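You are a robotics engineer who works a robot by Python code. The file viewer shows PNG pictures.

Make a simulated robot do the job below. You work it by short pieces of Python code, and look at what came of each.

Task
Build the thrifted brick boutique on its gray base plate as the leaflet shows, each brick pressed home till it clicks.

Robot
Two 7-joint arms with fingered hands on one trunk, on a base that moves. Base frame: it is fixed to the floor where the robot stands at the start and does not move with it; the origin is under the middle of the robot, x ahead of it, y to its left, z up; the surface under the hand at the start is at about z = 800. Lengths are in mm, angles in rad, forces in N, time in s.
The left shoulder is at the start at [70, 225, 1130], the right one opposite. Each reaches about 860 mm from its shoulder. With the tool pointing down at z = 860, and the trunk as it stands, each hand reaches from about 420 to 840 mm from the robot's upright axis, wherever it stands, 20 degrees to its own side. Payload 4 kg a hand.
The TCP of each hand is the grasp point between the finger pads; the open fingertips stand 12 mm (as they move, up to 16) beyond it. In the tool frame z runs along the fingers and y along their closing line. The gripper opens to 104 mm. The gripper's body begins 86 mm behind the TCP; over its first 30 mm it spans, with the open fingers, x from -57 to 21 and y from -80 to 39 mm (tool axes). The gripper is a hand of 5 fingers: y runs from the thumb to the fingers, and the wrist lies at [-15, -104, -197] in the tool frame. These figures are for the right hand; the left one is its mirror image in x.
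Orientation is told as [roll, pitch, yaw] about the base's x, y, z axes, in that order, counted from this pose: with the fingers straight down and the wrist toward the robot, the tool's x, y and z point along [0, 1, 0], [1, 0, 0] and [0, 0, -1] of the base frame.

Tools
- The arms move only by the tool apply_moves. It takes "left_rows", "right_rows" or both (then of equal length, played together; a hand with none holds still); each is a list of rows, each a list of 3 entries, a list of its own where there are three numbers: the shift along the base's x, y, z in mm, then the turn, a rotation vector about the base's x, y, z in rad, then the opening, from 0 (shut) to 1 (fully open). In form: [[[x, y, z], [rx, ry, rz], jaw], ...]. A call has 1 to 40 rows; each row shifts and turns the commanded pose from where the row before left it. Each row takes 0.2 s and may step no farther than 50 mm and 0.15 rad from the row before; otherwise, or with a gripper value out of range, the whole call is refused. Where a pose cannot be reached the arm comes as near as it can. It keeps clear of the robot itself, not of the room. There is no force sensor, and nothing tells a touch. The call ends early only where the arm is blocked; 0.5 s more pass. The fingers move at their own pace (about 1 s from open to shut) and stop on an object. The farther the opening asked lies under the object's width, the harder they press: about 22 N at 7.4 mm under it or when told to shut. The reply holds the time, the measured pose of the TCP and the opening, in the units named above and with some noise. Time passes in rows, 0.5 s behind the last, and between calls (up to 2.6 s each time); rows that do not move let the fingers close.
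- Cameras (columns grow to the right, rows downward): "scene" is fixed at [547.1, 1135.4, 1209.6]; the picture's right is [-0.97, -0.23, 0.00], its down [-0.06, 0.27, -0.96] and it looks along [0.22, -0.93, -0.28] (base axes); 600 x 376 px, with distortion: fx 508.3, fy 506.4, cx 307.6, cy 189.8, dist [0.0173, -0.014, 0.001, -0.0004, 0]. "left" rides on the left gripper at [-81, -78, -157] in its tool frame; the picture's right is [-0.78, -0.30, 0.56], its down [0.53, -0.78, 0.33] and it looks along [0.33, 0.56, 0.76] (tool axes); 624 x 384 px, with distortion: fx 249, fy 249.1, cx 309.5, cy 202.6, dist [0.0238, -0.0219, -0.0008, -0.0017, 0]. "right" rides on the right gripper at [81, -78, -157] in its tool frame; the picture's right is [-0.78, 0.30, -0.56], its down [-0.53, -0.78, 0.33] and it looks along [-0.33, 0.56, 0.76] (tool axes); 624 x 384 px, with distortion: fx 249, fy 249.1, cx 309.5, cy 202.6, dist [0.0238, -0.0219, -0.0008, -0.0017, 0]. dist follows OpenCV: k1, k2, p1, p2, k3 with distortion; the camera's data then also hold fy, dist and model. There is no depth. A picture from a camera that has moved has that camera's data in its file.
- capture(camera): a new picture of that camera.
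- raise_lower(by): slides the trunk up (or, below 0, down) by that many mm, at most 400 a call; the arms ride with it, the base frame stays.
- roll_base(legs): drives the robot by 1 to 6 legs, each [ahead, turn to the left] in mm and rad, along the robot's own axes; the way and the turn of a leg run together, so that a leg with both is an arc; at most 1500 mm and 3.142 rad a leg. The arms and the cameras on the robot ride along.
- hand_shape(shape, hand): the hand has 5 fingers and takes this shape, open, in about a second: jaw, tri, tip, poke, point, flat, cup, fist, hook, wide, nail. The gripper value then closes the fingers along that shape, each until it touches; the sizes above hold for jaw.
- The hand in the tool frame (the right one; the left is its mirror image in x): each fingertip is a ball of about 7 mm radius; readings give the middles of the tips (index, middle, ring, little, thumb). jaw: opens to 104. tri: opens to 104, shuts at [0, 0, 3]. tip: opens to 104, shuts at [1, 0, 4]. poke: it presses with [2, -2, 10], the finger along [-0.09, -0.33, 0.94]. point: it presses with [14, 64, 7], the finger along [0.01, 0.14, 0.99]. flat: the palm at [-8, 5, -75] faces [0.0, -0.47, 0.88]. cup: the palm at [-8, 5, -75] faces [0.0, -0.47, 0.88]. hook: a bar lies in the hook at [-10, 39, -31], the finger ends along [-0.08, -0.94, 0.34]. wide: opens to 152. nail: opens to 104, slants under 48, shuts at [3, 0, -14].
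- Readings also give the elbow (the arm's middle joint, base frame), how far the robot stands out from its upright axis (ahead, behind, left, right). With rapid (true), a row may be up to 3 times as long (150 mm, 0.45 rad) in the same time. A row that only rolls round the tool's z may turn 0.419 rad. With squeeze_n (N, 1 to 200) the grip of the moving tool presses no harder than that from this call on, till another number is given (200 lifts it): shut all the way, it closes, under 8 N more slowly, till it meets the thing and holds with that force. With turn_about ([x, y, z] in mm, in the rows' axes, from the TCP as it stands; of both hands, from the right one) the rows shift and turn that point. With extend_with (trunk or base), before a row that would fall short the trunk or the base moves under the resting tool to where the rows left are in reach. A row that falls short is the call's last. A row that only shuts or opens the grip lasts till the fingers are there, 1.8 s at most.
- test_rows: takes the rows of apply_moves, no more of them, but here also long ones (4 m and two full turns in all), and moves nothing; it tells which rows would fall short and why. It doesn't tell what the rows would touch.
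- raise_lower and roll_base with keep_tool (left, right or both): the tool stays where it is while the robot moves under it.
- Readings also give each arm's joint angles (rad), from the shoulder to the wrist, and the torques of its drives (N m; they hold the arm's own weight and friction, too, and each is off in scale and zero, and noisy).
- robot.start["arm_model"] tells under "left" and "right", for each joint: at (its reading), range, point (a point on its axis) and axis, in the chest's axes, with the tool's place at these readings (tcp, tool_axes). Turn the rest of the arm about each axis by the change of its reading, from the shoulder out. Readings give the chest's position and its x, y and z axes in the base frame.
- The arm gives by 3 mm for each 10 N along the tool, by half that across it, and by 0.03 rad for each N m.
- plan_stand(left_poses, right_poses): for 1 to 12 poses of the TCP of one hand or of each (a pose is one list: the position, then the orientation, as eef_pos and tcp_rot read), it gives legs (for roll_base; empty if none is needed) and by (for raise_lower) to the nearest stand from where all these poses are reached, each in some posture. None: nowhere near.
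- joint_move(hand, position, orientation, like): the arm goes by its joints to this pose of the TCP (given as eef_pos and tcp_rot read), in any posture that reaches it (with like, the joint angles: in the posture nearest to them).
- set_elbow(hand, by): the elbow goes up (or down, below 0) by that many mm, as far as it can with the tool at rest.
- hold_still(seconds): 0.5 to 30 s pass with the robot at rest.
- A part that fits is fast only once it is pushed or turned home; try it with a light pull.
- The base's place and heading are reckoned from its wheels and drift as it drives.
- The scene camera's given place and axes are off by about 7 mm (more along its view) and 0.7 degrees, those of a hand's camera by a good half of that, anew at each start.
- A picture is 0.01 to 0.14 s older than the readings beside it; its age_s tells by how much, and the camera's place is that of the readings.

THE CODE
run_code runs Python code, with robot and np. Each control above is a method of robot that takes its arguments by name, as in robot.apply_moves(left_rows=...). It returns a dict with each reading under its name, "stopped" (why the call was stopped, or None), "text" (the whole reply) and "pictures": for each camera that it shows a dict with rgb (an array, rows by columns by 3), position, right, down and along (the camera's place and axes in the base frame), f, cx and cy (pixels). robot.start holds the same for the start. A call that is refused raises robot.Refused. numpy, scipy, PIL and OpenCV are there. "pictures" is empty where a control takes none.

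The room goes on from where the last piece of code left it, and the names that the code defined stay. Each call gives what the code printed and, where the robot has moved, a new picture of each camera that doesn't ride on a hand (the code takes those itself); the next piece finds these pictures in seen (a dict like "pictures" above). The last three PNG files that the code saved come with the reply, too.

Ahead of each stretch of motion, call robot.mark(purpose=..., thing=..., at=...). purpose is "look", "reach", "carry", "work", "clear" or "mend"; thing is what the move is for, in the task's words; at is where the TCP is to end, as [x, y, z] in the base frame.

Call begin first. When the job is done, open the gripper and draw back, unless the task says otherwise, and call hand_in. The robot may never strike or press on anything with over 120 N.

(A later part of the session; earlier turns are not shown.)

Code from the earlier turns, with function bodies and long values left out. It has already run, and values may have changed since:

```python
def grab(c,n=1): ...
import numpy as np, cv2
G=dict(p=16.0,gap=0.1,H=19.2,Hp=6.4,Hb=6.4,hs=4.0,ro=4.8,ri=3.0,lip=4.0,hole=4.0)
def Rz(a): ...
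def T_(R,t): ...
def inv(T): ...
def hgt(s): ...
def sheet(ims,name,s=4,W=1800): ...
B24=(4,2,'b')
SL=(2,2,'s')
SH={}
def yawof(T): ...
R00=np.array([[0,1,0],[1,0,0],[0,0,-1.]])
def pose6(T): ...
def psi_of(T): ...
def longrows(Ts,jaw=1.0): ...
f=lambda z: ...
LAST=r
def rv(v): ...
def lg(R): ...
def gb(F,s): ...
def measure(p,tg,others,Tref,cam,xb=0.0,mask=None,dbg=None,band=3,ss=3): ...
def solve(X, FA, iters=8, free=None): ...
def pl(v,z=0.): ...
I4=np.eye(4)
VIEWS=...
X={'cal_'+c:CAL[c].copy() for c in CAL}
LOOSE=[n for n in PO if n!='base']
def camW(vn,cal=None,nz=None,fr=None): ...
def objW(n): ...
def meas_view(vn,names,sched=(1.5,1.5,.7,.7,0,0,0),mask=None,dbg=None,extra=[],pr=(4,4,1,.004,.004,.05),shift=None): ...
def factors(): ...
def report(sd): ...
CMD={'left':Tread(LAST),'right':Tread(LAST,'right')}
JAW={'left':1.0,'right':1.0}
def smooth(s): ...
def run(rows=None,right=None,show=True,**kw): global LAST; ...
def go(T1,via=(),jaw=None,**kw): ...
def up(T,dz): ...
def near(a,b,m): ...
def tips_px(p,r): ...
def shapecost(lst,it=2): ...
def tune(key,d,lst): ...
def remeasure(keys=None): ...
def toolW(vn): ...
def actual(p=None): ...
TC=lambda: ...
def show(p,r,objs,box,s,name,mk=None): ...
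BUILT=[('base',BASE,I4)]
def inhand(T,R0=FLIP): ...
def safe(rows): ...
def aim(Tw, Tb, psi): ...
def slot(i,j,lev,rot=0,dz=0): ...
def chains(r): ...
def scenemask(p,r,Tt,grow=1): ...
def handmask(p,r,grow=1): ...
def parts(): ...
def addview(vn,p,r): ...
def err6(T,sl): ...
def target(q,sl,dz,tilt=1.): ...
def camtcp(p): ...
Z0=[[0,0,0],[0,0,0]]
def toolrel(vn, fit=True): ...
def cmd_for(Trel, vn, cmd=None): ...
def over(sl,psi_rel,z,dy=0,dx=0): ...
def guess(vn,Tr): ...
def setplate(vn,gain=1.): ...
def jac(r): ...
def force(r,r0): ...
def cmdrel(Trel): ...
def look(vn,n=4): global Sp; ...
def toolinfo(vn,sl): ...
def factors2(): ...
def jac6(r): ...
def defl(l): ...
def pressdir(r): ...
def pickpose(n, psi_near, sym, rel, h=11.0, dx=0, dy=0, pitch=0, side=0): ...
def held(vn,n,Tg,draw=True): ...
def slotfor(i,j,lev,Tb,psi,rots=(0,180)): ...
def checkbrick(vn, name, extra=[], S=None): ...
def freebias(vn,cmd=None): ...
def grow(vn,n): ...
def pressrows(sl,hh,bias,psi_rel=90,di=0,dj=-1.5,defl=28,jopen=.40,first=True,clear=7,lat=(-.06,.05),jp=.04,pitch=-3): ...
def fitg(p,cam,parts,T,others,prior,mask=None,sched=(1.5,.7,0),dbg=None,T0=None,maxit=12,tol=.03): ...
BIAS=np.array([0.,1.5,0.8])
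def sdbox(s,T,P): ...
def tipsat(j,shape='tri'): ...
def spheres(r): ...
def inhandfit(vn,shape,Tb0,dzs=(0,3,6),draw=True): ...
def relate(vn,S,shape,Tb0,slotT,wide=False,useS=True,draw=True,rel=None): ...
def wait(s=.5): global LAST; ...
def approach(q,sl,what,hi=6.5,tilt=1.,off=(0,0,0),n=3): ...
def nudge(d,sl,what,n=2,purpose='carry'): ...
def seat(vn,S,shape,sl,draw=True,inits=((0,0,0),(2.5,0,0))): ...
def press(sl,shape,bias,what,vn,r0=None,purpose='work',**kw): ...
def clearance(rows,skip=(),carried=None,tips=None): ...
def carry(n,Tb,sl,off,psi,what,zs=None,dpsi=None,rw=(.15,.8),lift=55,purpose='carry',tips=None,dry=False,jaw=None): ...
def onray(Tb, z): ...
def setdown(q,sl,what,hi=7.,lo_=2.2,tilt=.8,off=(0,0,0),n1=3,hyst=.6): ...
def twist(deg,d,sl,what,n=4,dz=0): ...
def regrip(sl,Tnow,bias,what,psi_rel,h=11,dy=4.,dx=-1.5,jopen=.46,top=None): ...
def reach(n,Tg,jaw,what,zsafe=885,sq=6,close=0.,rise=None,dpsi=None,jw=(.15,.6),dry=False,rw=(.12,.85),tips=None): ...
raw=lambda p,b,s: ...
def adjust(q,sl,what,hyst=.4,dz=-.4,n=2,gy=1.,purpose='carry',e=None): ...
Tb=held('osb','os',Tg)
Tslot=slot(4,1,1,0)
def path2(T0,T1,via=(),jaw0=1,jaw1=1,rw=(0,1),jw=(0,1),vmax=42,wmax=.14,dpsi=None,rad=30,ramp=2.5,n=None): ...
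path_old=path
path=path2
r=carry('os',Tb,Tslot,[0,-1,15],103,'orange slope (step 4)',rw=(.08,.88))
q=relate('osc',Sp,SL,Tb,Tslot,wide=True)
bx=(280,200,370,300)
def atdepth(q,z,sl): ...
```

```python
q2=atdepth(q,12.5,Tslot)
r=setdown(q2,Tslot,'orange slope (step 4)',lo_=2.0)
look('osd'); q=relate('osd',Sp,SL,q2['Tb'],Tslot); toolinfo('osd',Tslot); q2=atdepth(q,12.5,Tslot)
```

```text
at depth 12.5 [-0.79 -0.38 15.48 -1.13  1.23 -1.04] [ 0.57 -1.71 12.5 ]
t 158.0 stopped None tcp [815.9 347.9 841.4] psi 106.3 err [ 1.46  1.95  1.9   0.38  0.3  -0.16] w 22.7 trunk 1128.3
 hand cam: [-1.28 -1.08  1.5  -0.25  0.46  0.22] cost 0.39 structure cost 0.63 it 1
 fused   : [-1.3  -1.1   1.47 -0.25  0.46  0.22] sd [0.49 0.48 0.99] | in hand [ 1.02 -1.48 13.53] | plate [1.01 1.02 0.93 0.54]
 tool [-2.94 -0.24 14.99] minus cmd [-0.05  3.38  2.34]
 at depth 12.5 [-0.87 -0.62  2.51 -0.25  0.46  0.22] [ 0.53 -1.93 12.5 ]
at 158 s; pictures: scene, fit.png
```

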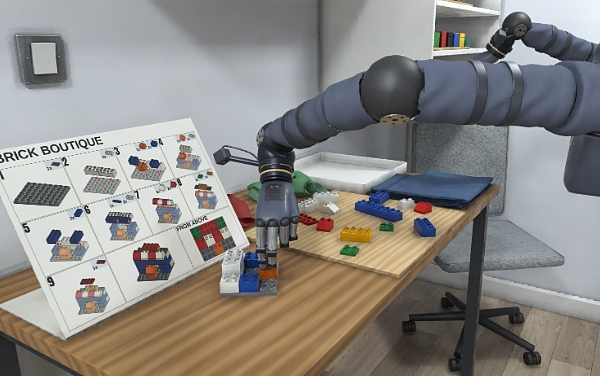

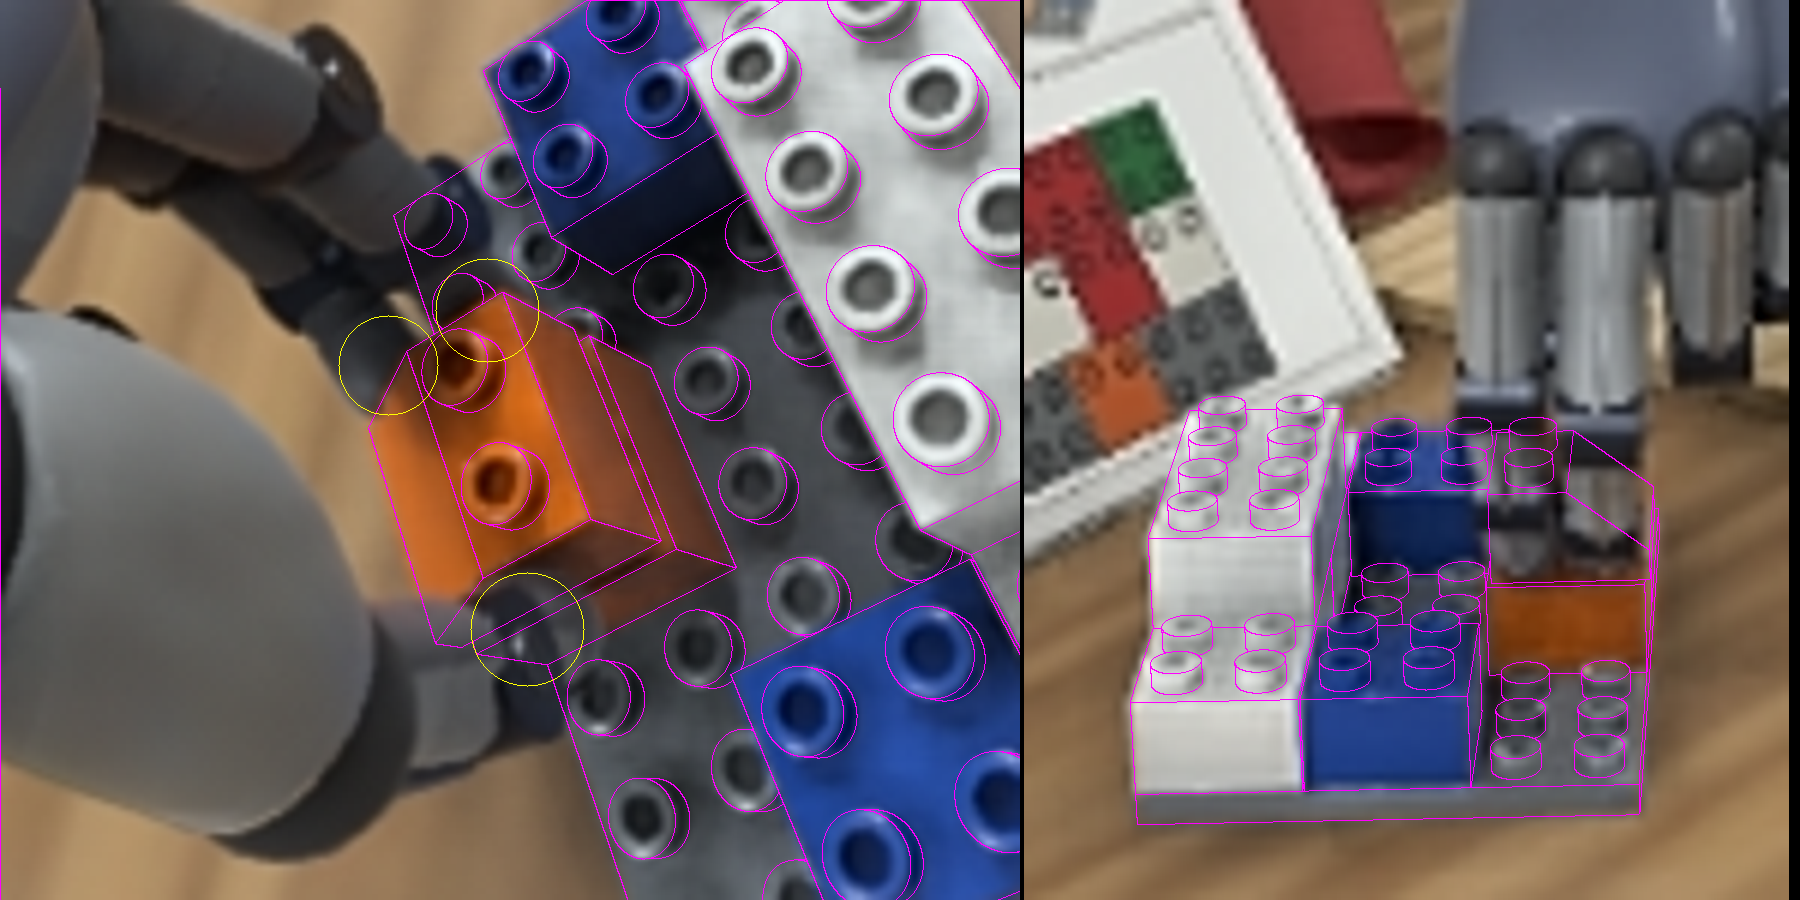

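```python
def pressrows2(sl,hh,bias,psi_rel=90,di=0,dj=0,defl=20,jopen=.40,clear=7,lat=(-.06,.05),jp=.035,pitch=-3,side=0,first=True):
    Tr=T_(Rz(np.radians(psi_rel))@R00@rv([np.radians(pitch),0,0])@rv([0,np.radians(side),0]),sl[:3,3]+[di,dj,hh+11+clear]); Ta=objW('base')@Tr; Ta[:3,3]-=bias
    Tp=up(Ta,-(clear+2+defl)); Tp[:2,3]+=np.array(lat)*defl; Tu=CMD['left'].copy(); Tu[2,3]=Ta[2,3]+3; j=jopen if first else JAW['left']
    a=path(CMD['left'],Tu,jaw0=j,jaw1=j,n=3); b=path(Tu,Ta,jaw0=j,jaw1=jp,jw=(.15,.7),dpsi=psi_of(Ta)-psi_of(Tu),wmax=.145,ramp=1.5)
    if len(b)<6: b=path(Tu,Ta,jaw0=j,jaw1=j,n=max(len(b),1))+[Z0+[jp]]
    rows=([Z0+[jopen]] if first else [])+a+b
    Tm=up(Ta,-(clear-2)); rows+=path(Ta,Tm,jaw0=jp,jaw1=jp,n=1)+path(Tm,Tp,jaw0=jp,jaw1=jp,n=4)
    return rows,Tp
def press2(sl,shape,bias,what,vn,purpose='work',dry=False,**kw):
    rows,Tp=pressrows2(sl,hgt(shape)+G['hs'],bias,**kw); safe(rows); r0=LAST
    if dry: print(len(rows)); return rows
    robot.mark(purpose=purpose,thing=what,at=Tp[:3,3].tolist()); r=run(rows,squeeze_n=200); print(' tips',r['left_fingertips'][:2],r['left_fingertips'][4],'force',force(r,r0)[0])
    look(vn); grow(vn,1); e=seat(vn,Sp,shape,sl); toolinfo(vn,sl); return e
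setplate('osd',.4); bias=np.array([.3,1.8,1.3])
e=press2(Tslot,SL,bias,'orange slope (step 4)','ose',psi_rel=90,di=-1,dj=-2.3,defl=20,pitch=-10,jp=.03)
```

```text
t 163.7 stopped None tcp [816.2 344.6 859.6] psi 15.6 err [ 4.26 -1.11 21.58  0.35 -2.13  0.24] w 3.2 trunk 1133.0
 tips [[-7.6, 7.1, 2.8], [9.1, 7.4, 1.2]] [0.0, -10.3, 3.9] force [ 3.38  7.08 25.49]
 seat (hand cam): z -0.36 tilt -3.3 -1.2 corners [ 0.21 -1.59  0.87 -0.93] cost 0.24 n 1444 structure 0.39 plate [ 0.25 -2.12 -0.89  0.44]
 seat (scene)   : z 0.34 tilt -1.2 0.1 n 362
 tool [-0.29  1.85 31.75] minus cmd [ 5.69  1.21 20.59]
at 164 s; pictures: scene, fit.png
```

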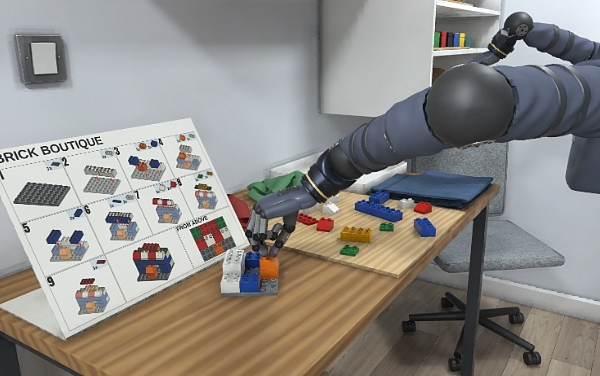

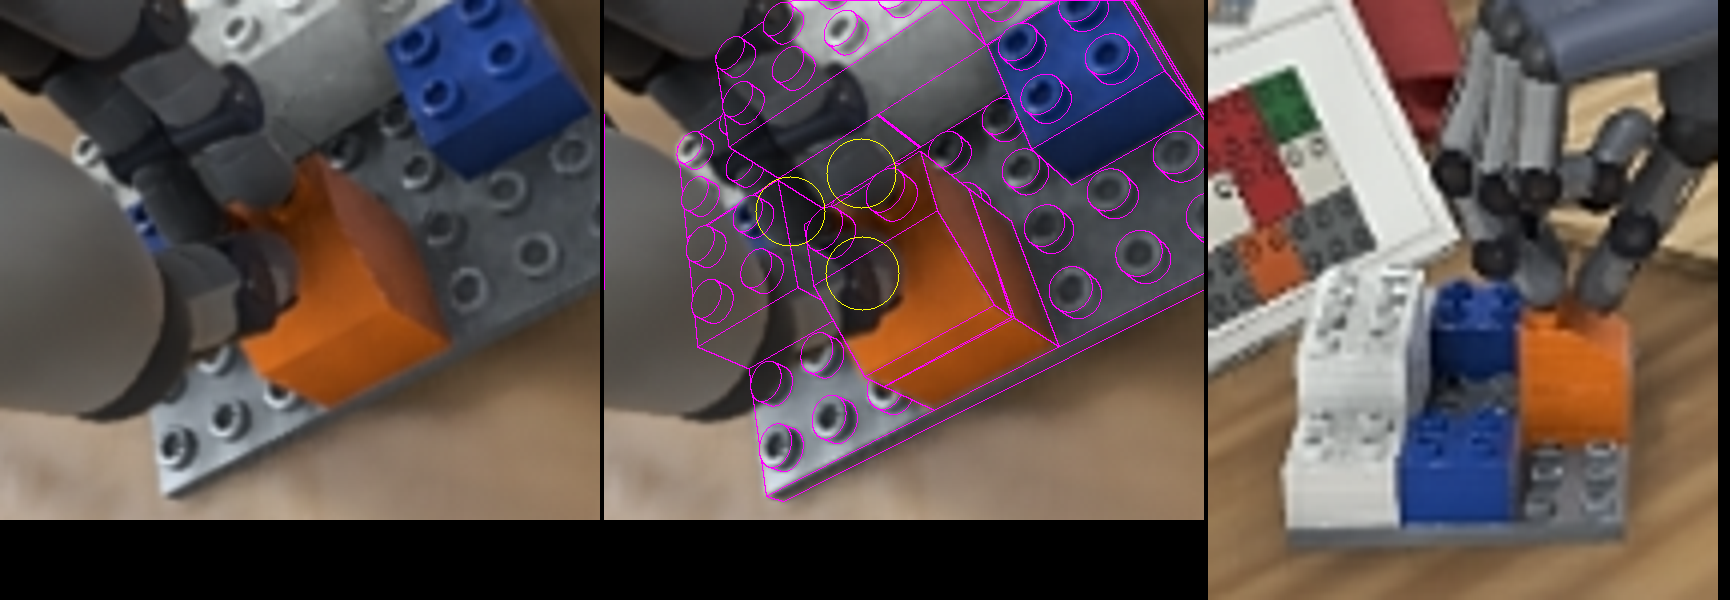

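```python
def enh(p,b,s,lo_=None,ch=None):
    a=p['f32'][b[1]:b[3],b[0]:b[2]]; a=cv2.resize(a,None,fx=s,fy=s,interpolation=cv2.INTER_CUBIC)
    g=cv2.GaussianBlur(a,(0,0),s*2.5); return np.clip(a+2.0*(a-g),0,255).astype(np.uint8)
p=grab('left',12); S=grab('scene',12)
sheet([enh(p,(295,215,375,300),10),enh(S,(250,248,290,298),17)],'fit.png',1,W=1730)
```

```text
at 164 s; pictures: fit.png
```

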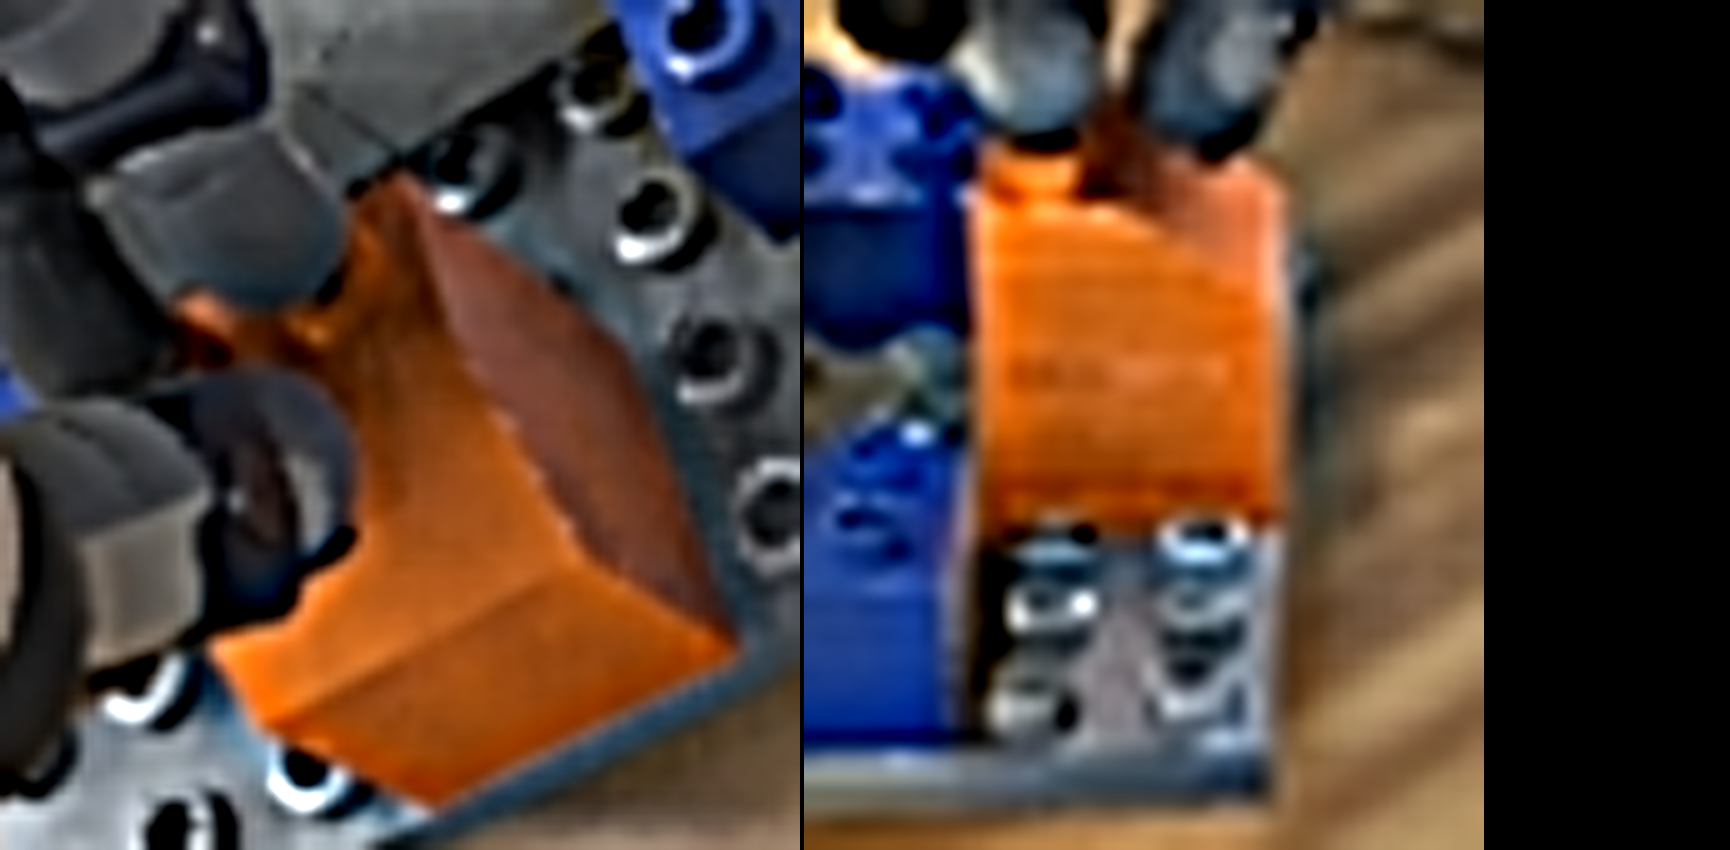

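```python
BUILT.append(('os',SL,Tslot)); setplate('ose',.3); print(X['o_base'])
Tg=pickpose('b24a',-73,180,0,h=10.5,dx=-1.5,dy=1.5); print(psi_of(Tg))
r=reach('b24a',Tg,.78,'blue 2x4 brick (step 5)',zsafe=912,sq=7)
Tb=held('b24aa','b24a',Tg)
```

```text
[846.01 354.3   -1.3 ]
-72.52107687904068
 clearance {'leaflet': 128.6}
t 169.3 stopped None tcp [551.4  55.5 821.8] psi -72.4 err [ 2.65 -0.29 -0.96 -0.11 -0.4   0.16] w 60.8 trunk 1129.1
21 rows; tips [[-8.8, 37.4, 3.7], [8.5, 36.8, 4.1], [25.3, -6.7, -55.8], [37.6, -8.5, -62.4], [0.1, -39.3, 3.2]]
 in hand [-2.97 -1.74 13.94] turn [-0.15 -0.04  0.56] planned [ 1.5 -1.5 13.8] cost 0.25
at 169 s; pictures: scene, fit.png
```

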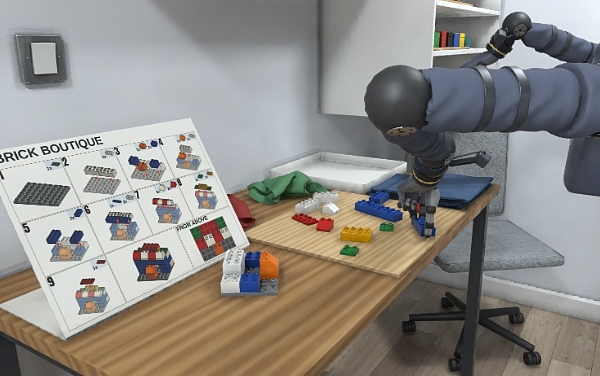

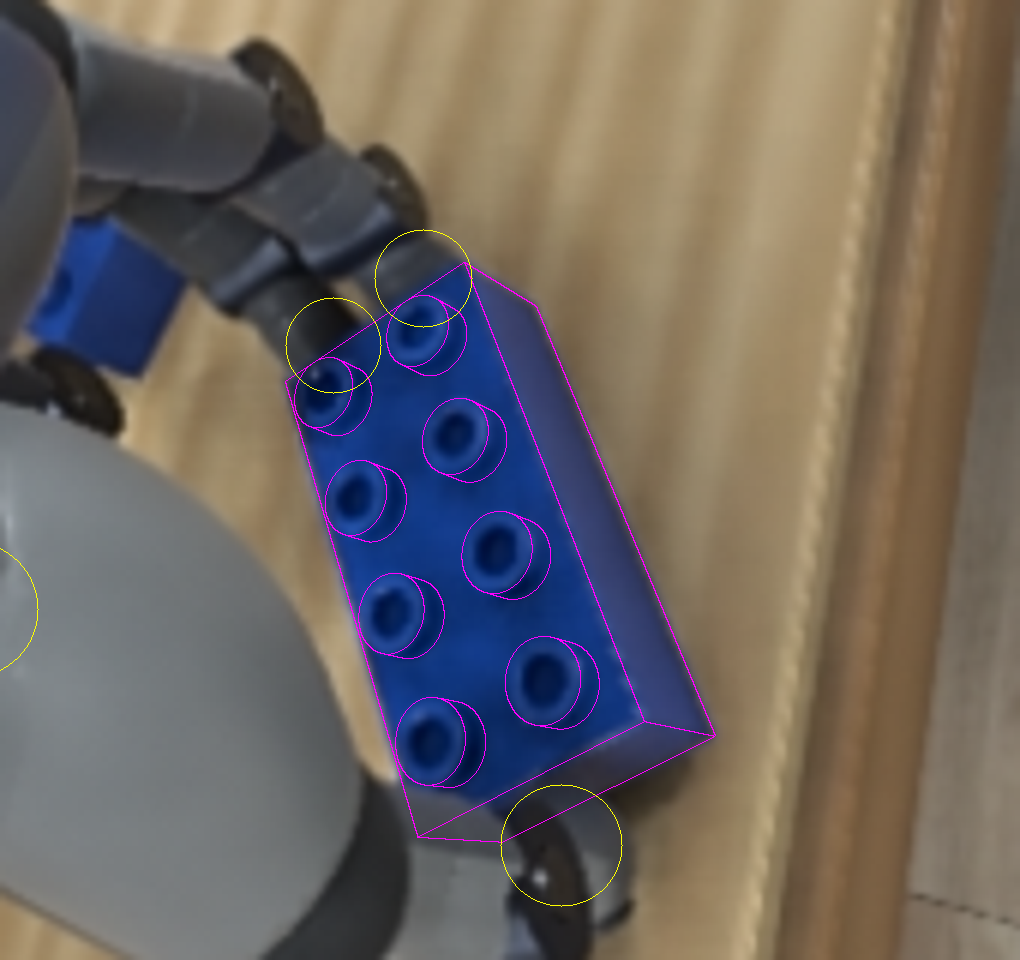

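```python
BP=np.array([2.5,.3,.2])
def carry(n,Tb,sl,off,psi,what,zs=None,dpsi=None,rw=(.12,.82),lift=55,purpose='carry',tips=None,dry=False,sq=12):
    Tw=objW('base')@T_(I4[:3,:3],off)@sl@inv(Tb); print(' hover psi %.1f'%psi_of(Tw)); assert abs((psi_of(Tw)-psi+180)%360-180)<20
    Tc=Tw.copy(); Tc[:3,3]-=BIAS; p0=CMD['left'][:3,3]; j=JAW['left']
    z1=p0[2]+lift; z2=Tc[2,3]+38 if zs is None else zs; Tm=up(Tc,9)
    if dpsi is None: dpsi=psi_of(Tc)-psi_of(CMD['left'])
    via=([np.r_[p0[:2],max(z1,z2-15)]] if lift else [])+[np.r_[Tc[:2,3],z2]]
    rows=[[[0,0,2.],[0,0,0],j]]+path(up(CMD['left'],2),Tm,via,j,j,rw=rw,dpsi=dpsi,rad=28,wmax=.14,vmax=34)+[[[0,0,-6.],[0,0,0],j],[[0,0,-3.],[0,0,0],j]]
    c=clearance([[a,b,.25] for a,b,_ in rows],skip=(n,),carried=(SH[n],Tb),tips=tips or LAST); safe(rows)
    if dry: return rows
    assert min(c.values())>0
    robot.mark(purpose=purpose,thing=what,at=Tw[:3,3].tolist()); r=run(rows,squeeze_n=sq); print(len(rows),'rows; tips',r['left_fingertips'])
    if n in LOOSE: LOOSE.remove(n)
    return r
BIAS=np.array([.5,1.8,1.0])
Tslot=slotfor(1,4,1,Tb,13,(90,270))
r=carry('b24a',Tb,Tslot,[-6,0,15],13,'blue 2x4 brick (step 5)')
look('b1b'); q=relate('b1b',Sp,B24,Tb,Tslot,wide=True); toolinfo('b1b',Tslot); print(np.degrees(yawof(Tslot)))
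```

```text
hover psi 16.0
 clearance {'leaflet': 87.4, 'built w1': 9.6, 'built b22a': 9.7, 'built w2': 4.7}
t 174.3 stopped None tcp [849.7 412.9 855. ] psi 16.3 err [ 2.26  1.04  0.2   0.5  -0.01  0.28] w 57.3 trunk 1128.0
23 rows; tips [[-9.2, 35.8, 3.5], [8.0, 36.7, 3.9], [25.3, -5.0, -65.0], [37.2, -5.4, -71.4], [-0.2, -38.1, 3.5]]
 hand cam: [-3.66 -6.61 12.6  -5.95 -0.38  0.76] cost 0.31 structure cost 0.41 it 1
 scene   : [-2.71 -5.58 13.81 -6.46 -0.91  1.72] cost 0.57 n 830
 fused   : [-2.98 -5.94 14.   -6.02 -0.59  0.86] sd [0.16 0.14 0.28] | in hand [-2.82 -1.3  13.93] | plate [-0.61 -1.24  0.18  0.24]
 tool [-8.62  4.25 27.96] minus cmd [3.01 2.12 0.02]
-90.00000000000001
at 174 s; pictures: scene, fit.png
```

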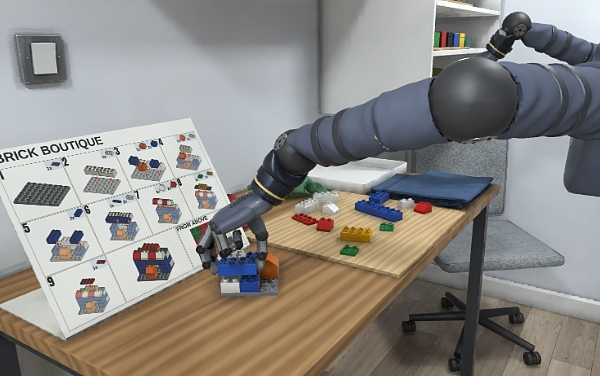

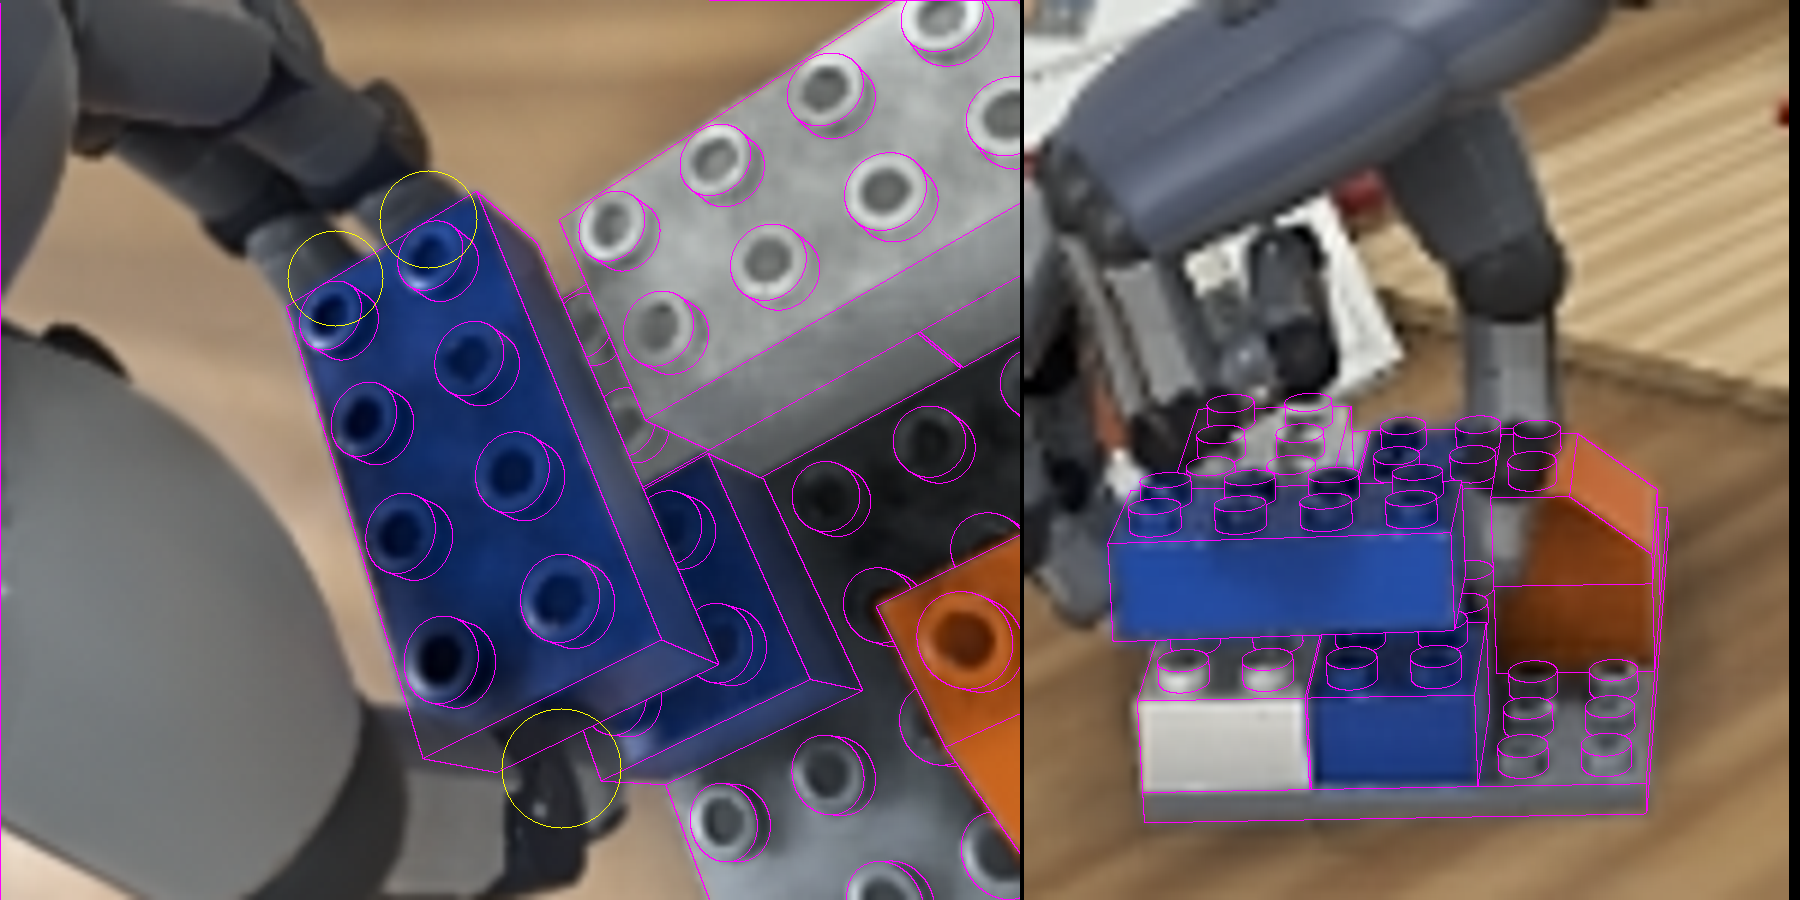

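```python
setplate('b1b',.4)
r=setdown(q,Tslot,'blue 2x4 brick (step 5)',tilt=.9,lo_=2.4,hyst=.4)
look('b1c'); q=relate('b1c',Sp,B24,q['Tb'],Tslot); toolinfo('b1c',Tslot)
```

```text
t 175.8 stopped None tcp [848.5 406.5 843.1] psi 15.4 err [3.14 0.35 0.21 0.11 0.   0.27] w 57.3 trunk 1128.0
 hand cam: [-1.11 -0.46  2.36  0.02  0.48 -0.47] cost 0.29 structure cost 0.42 it 2
 scene   : [-0.71  0.04  3.53  0.01 -0.55 -0.4 ] cost 0.48 n 771
 fused   : [-0.65 -0.09  3.4   0.02  0.21 -0.43] sd [0.16 0.15 0.29] | in hand [-2.95 -1.08 13.89] | plate [ 1.45 -0.67 -0.76  0.2 ]
 tool [-4.26  1.65 16.98] minus cmd [3.11 3.04 0.94]
at 176 s; pictures: scene, fit.png
```

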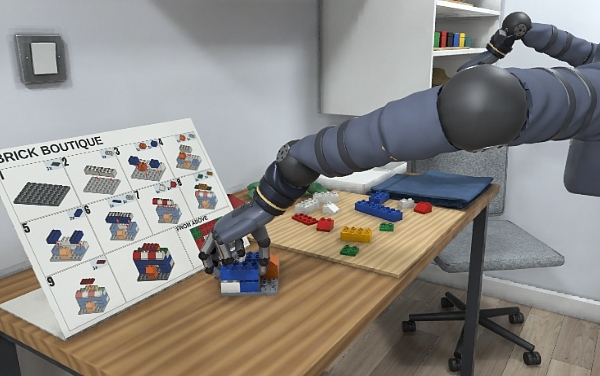

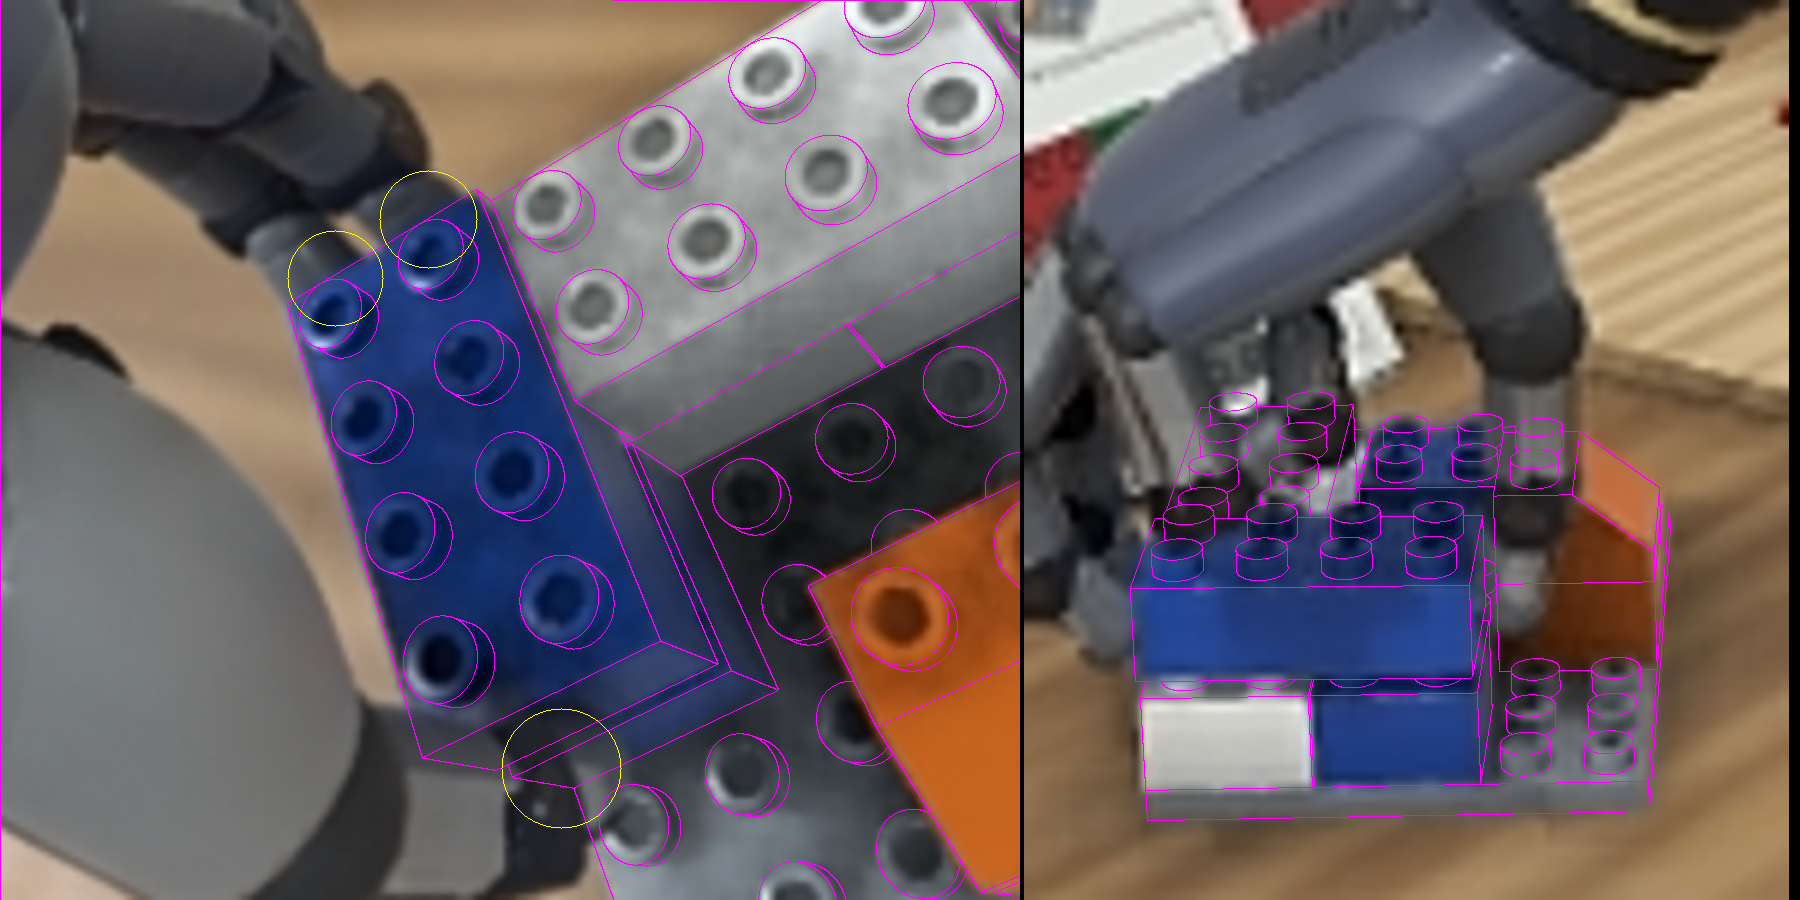

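```python
r=nudge([.6,0,0],Tslot,'blue 2x4 brick (step 5)',n=1)
setplate('b1c',.4); bias=np.array([1.5,2.0,1.0])
e=press2(Tslot,B24,bias,'blue 2x4 brick (step 5)','b1d',psi_rel=90,di=-1,dj=0,defl=28,jp=.04,jopen=.72)
```

```text
t 176.1 stopped None tcp [848.1 406.6 843. ] psi 15.4 err [3.31 0.61 0.11 0.14 0.13 0.21] w 57.3 trunk 1128.0
t 181.6 stopped None tcp [849.2 399.8 859.2] psi 15.8 err [ 4.8  -4.58 28.88  0.37 -1.72  0.2 ] w 6.0 trunk 1128.1
 tips [[-8.0, 6.5, 3.0], [7.8, 8.4, 2.4]] [2.0, -5.4, 1.2] force [-5.58  3.26 43.4 ]
 seat (hand cam): z -0.63 tilt 0.5 -0.9 corners [-1.29 -0.99 -0.26  0.03] cost 0.38 n 2359 structure 0.43 plate [ 0.58 -1.93  0.57  0.14]
 seat (scene)   : z -1.90 tilt 0.9 -1.8 n 908
 tool [ 1.99  1.13 32.75] minus cmd [ 5.07 -1.97 29.29]
at 182 s; pictures: scene, fit.png
```

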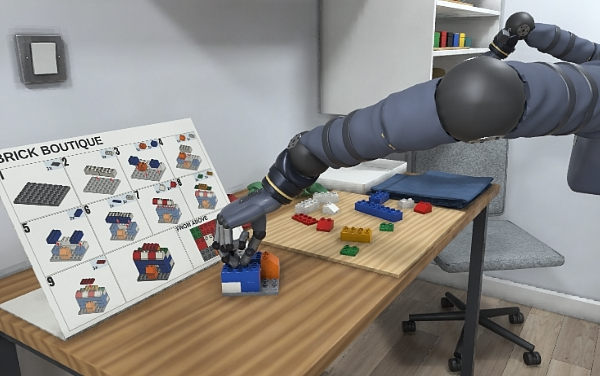

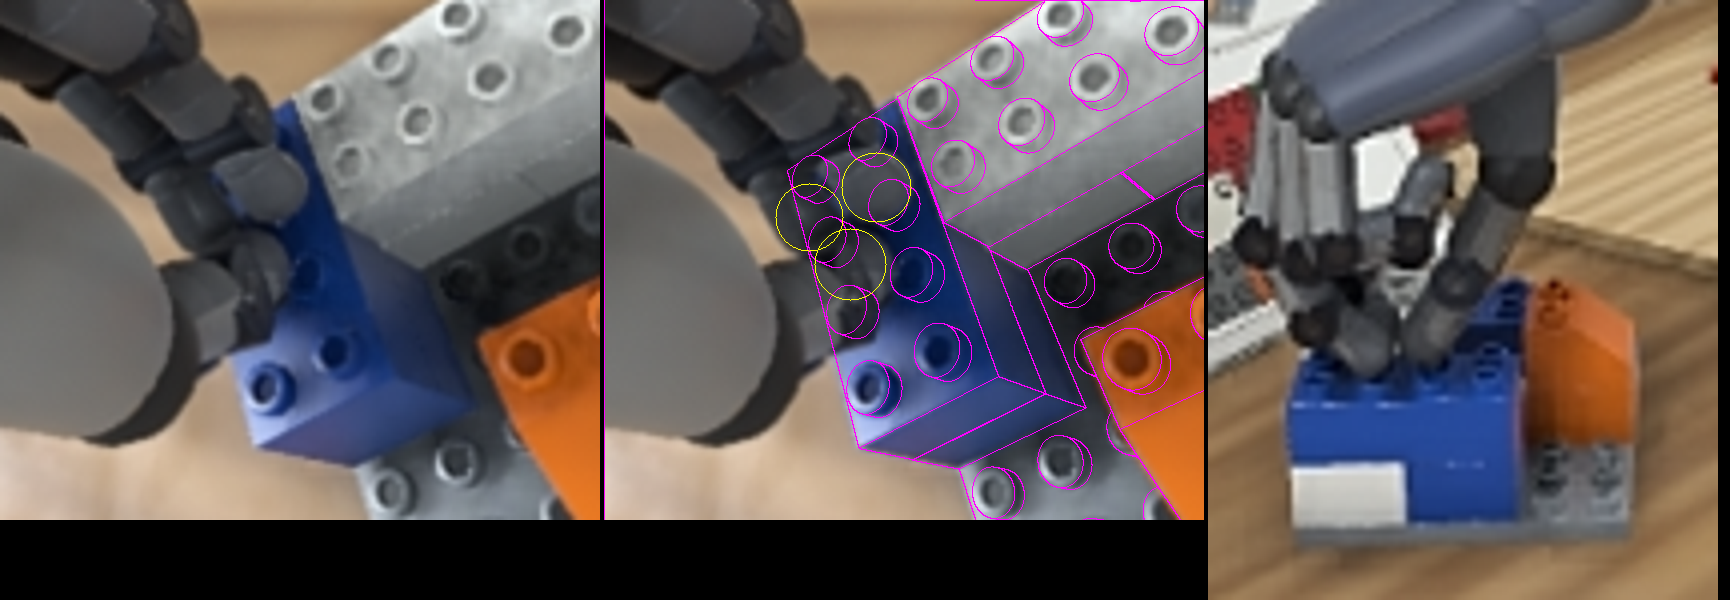

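```python
BUILT.append(('b24a',B24,Tslot)); setplate('b1d',.3); print(X['o_base'])
Tg=pickpose('b24b',-108,180,0,h=10.5,dx=-1.5,dy=1.5); print(psi_of(Tg))
r=reach('b24b',Tg,.78,'blue 2x4 brick (step 5)',zsafe=912,sq=7)
Tb=held('b2a','b24b',Tg)
```

```text
[844.86 353.45  -1.3 ]
-107.01386869869685
 clearance {'leaflet': 111.0, 'b28': 6.0, 'built w2': 9.6}
t 188.4 stopped None tcp [ 670.  -141.9  823.3] psi -107.0 err [ 2.01 -0.   -0.06 -0.12 -0.38  0.04] w 62.3 trunk 1127.9
27 rows; tips [[-8.8, 36.3, 3.9], [8.5, 37.7, 3.6], [24.4, -7.2, -56.2], [36.5, -8.6, -61.7], [0.4, -41.0, 3.3]]
 in hand [ 0.97 -1.57 13.66] turn [-0.08  0.22 -0.01] planned [ 1.5 -1.5 13.8] cost 0.33
at 188 s; pictures: scene, fit.png
```

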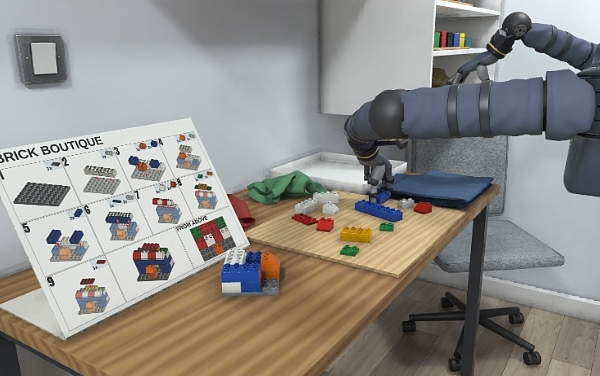

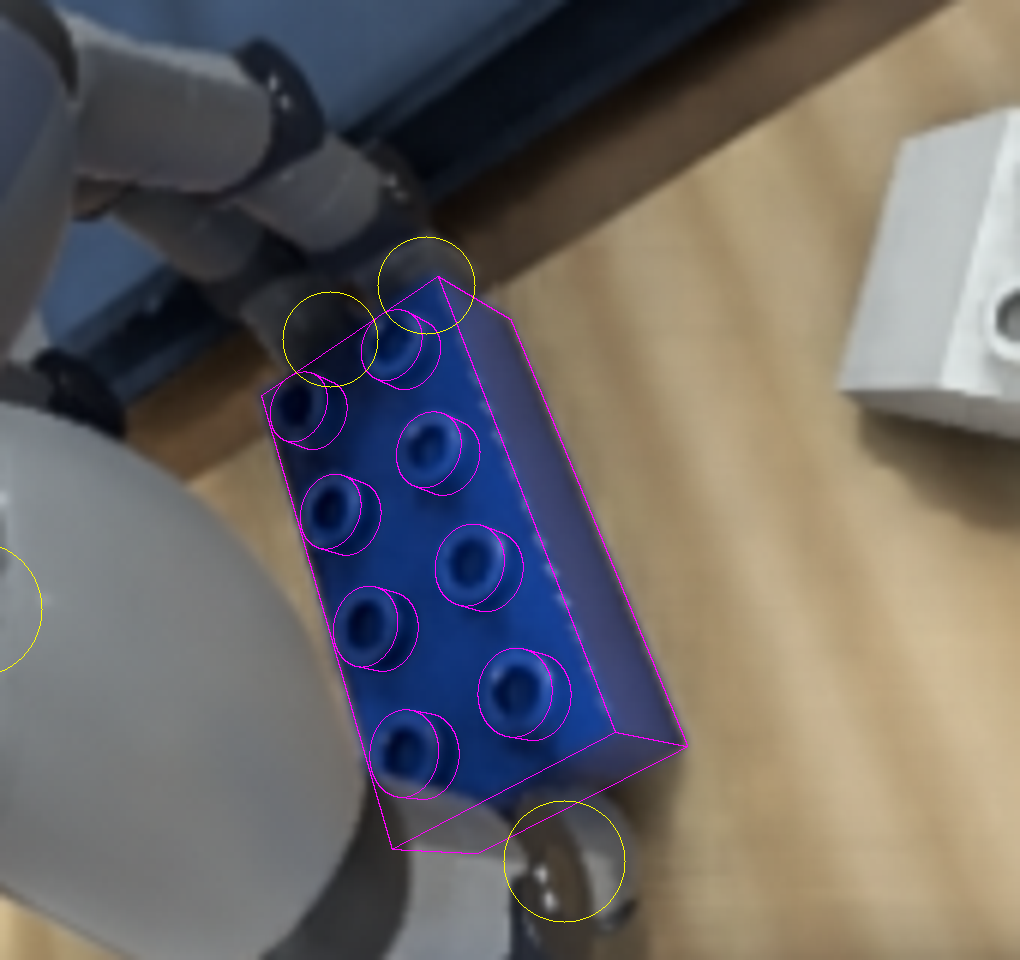

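```python
BIAS=np.array([1.8,1.8,.6])
Tslot=slotfor(7,4,1,Tb,13,(90,270))
r=carry('b24b',Tb,Tslot,[6,0,15],13,'blue 2x4 brick (step 5)')
look('b2b'); q=relate('b2b',Sp,B24,Tb,Tslot,wide=True); toolinfo('b2b',Tslot); print(np.degrees(yawof(Tslot)))
```

```text
hover psi 15.6
 clearance {'leaflet': 34.2, 'b28': 12.2, 'built w3': 10.0, 'built b22b': 10.3, 'built w2': 7.6}
t 194.2 stopped None tcp [877.2 304.5 853.9] psi 15.6 err [ 2.55  0.75 -1.02  0.49 -0.07  0.01] w 57.8 trunk 1129.7
27 rows; tips [[-8.8, 36.3, 3.9], [8.9, 35.1, 3.8], [25.3, -3.9, -64.6], [37.5, -4.8, -70.2], [-1.0, -37.8, 3.7]]
 hand cam: [-2.33  5.13 13.33  0.83  0.89  0.79] cost 0.42 structure cost 0.61 it 0
 scene   : [-1.4   5.89 15.24 -0.9   0.29  1.37] cost 0.83 n 668
 fused   : [-1.47  5.97 15.1   0.56  0.61  0.88] sd [0.17 0.17 0.28] | in hand [-0.23 -1.58 12.01] | plate [ 1.7  -1.33 -0.93  0.1 ]
 tool [ 5.81  2.99 27.12] minus cmd [ 2.85  3.24 -0.94]
-90.00000000000001
at 194 s; pictures: scene, fit.png
```

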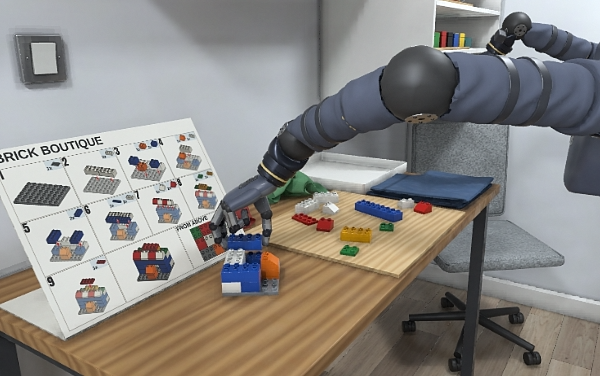

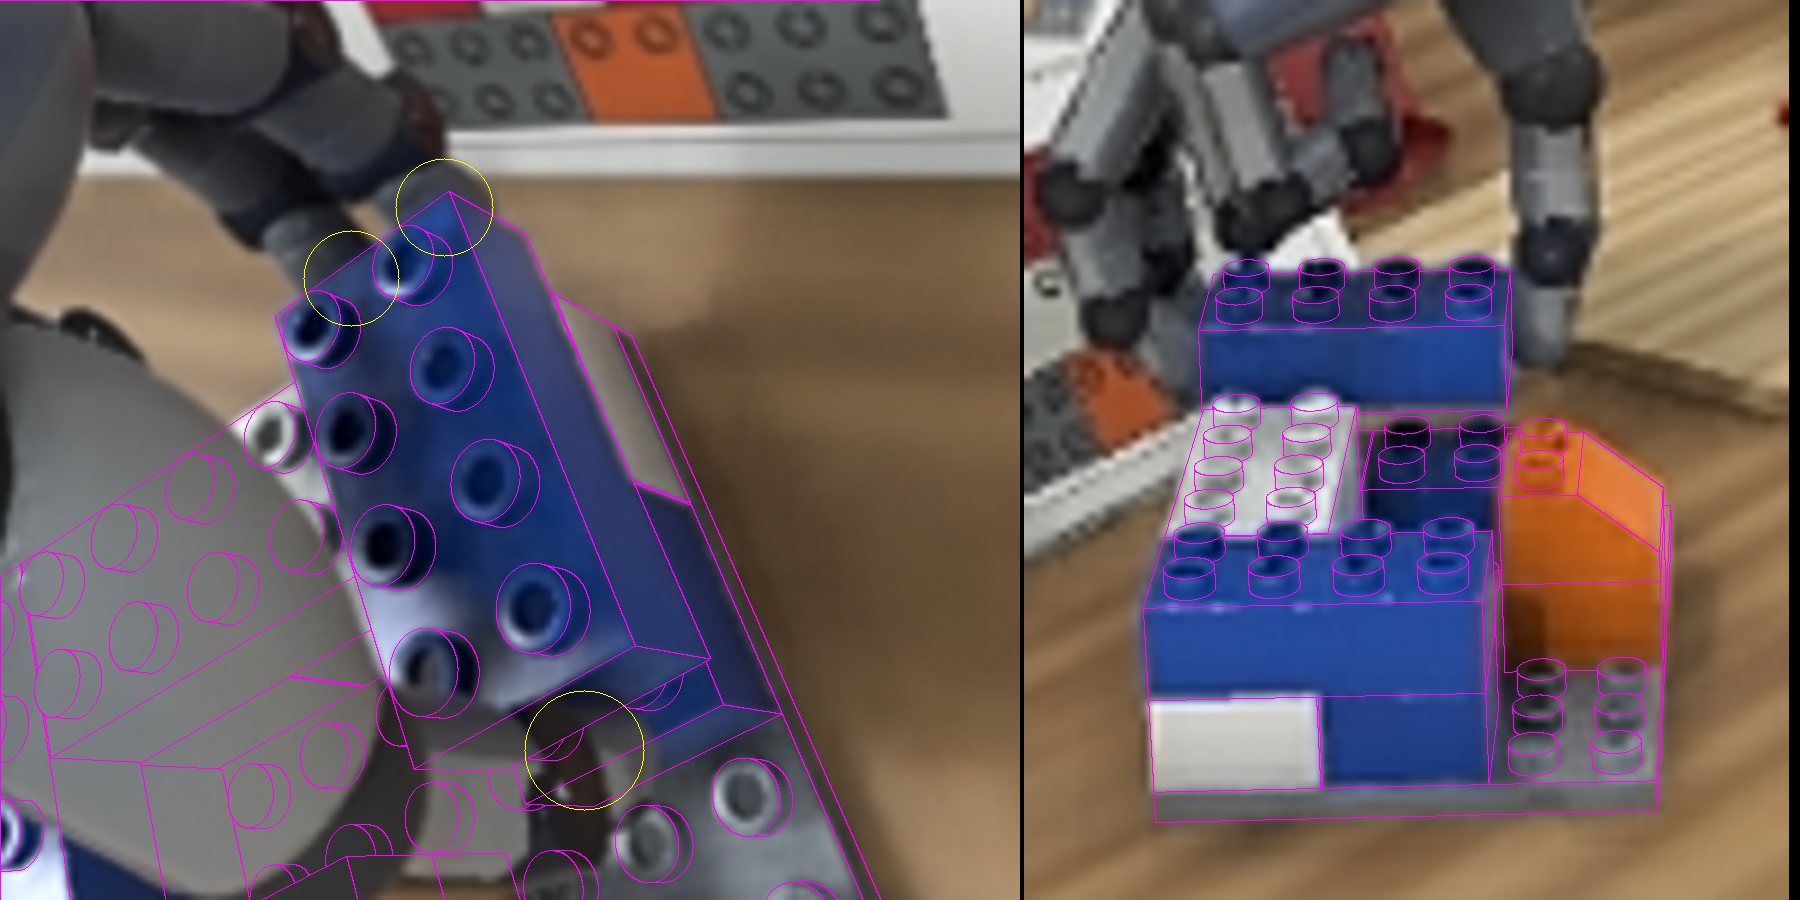

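```python
setplate('b2b',.4)
r=setdown(q,Tslot,'blue 2x4 brick (step 5)',tilt=.7,lo_=2.4,hyst=.7)
look('b2c'); q=relate('b2c',Sp,B24,q['Tb'],Tslot); toolinfo('b2c',Tslot)
```

```text
t 195.5 stopped None tcp [871.2 310.5 843. ] psi 15.0 err [ 0.16  0.78  0.8   0.45 -0.11  0.2 ] w 57.8 trunk 1130.6
 hand cam: [ 1.1  -0.95  2.95  0.92  0.16 -0.32] cost 0.42 structure cost 0.57 it 2
 scene   : [ 1.65 -0.15  4.71  0.8  -0.43 -0.11] cost 0.83 n 597
 fused   : [ 1.8  -0.25  4.41  0.9  -0.07 -0.24] sd [0.18 0.18 0.3 ] | in hand [-0.25 -1.61 12.07] | plate [-1.54 -1.28  0.67  0.22]
 tool [-0.33 -0.17 16.48] minus cmd [1.46 1.56 1.14]
at 196 s; pictures: scene, fit.png
```

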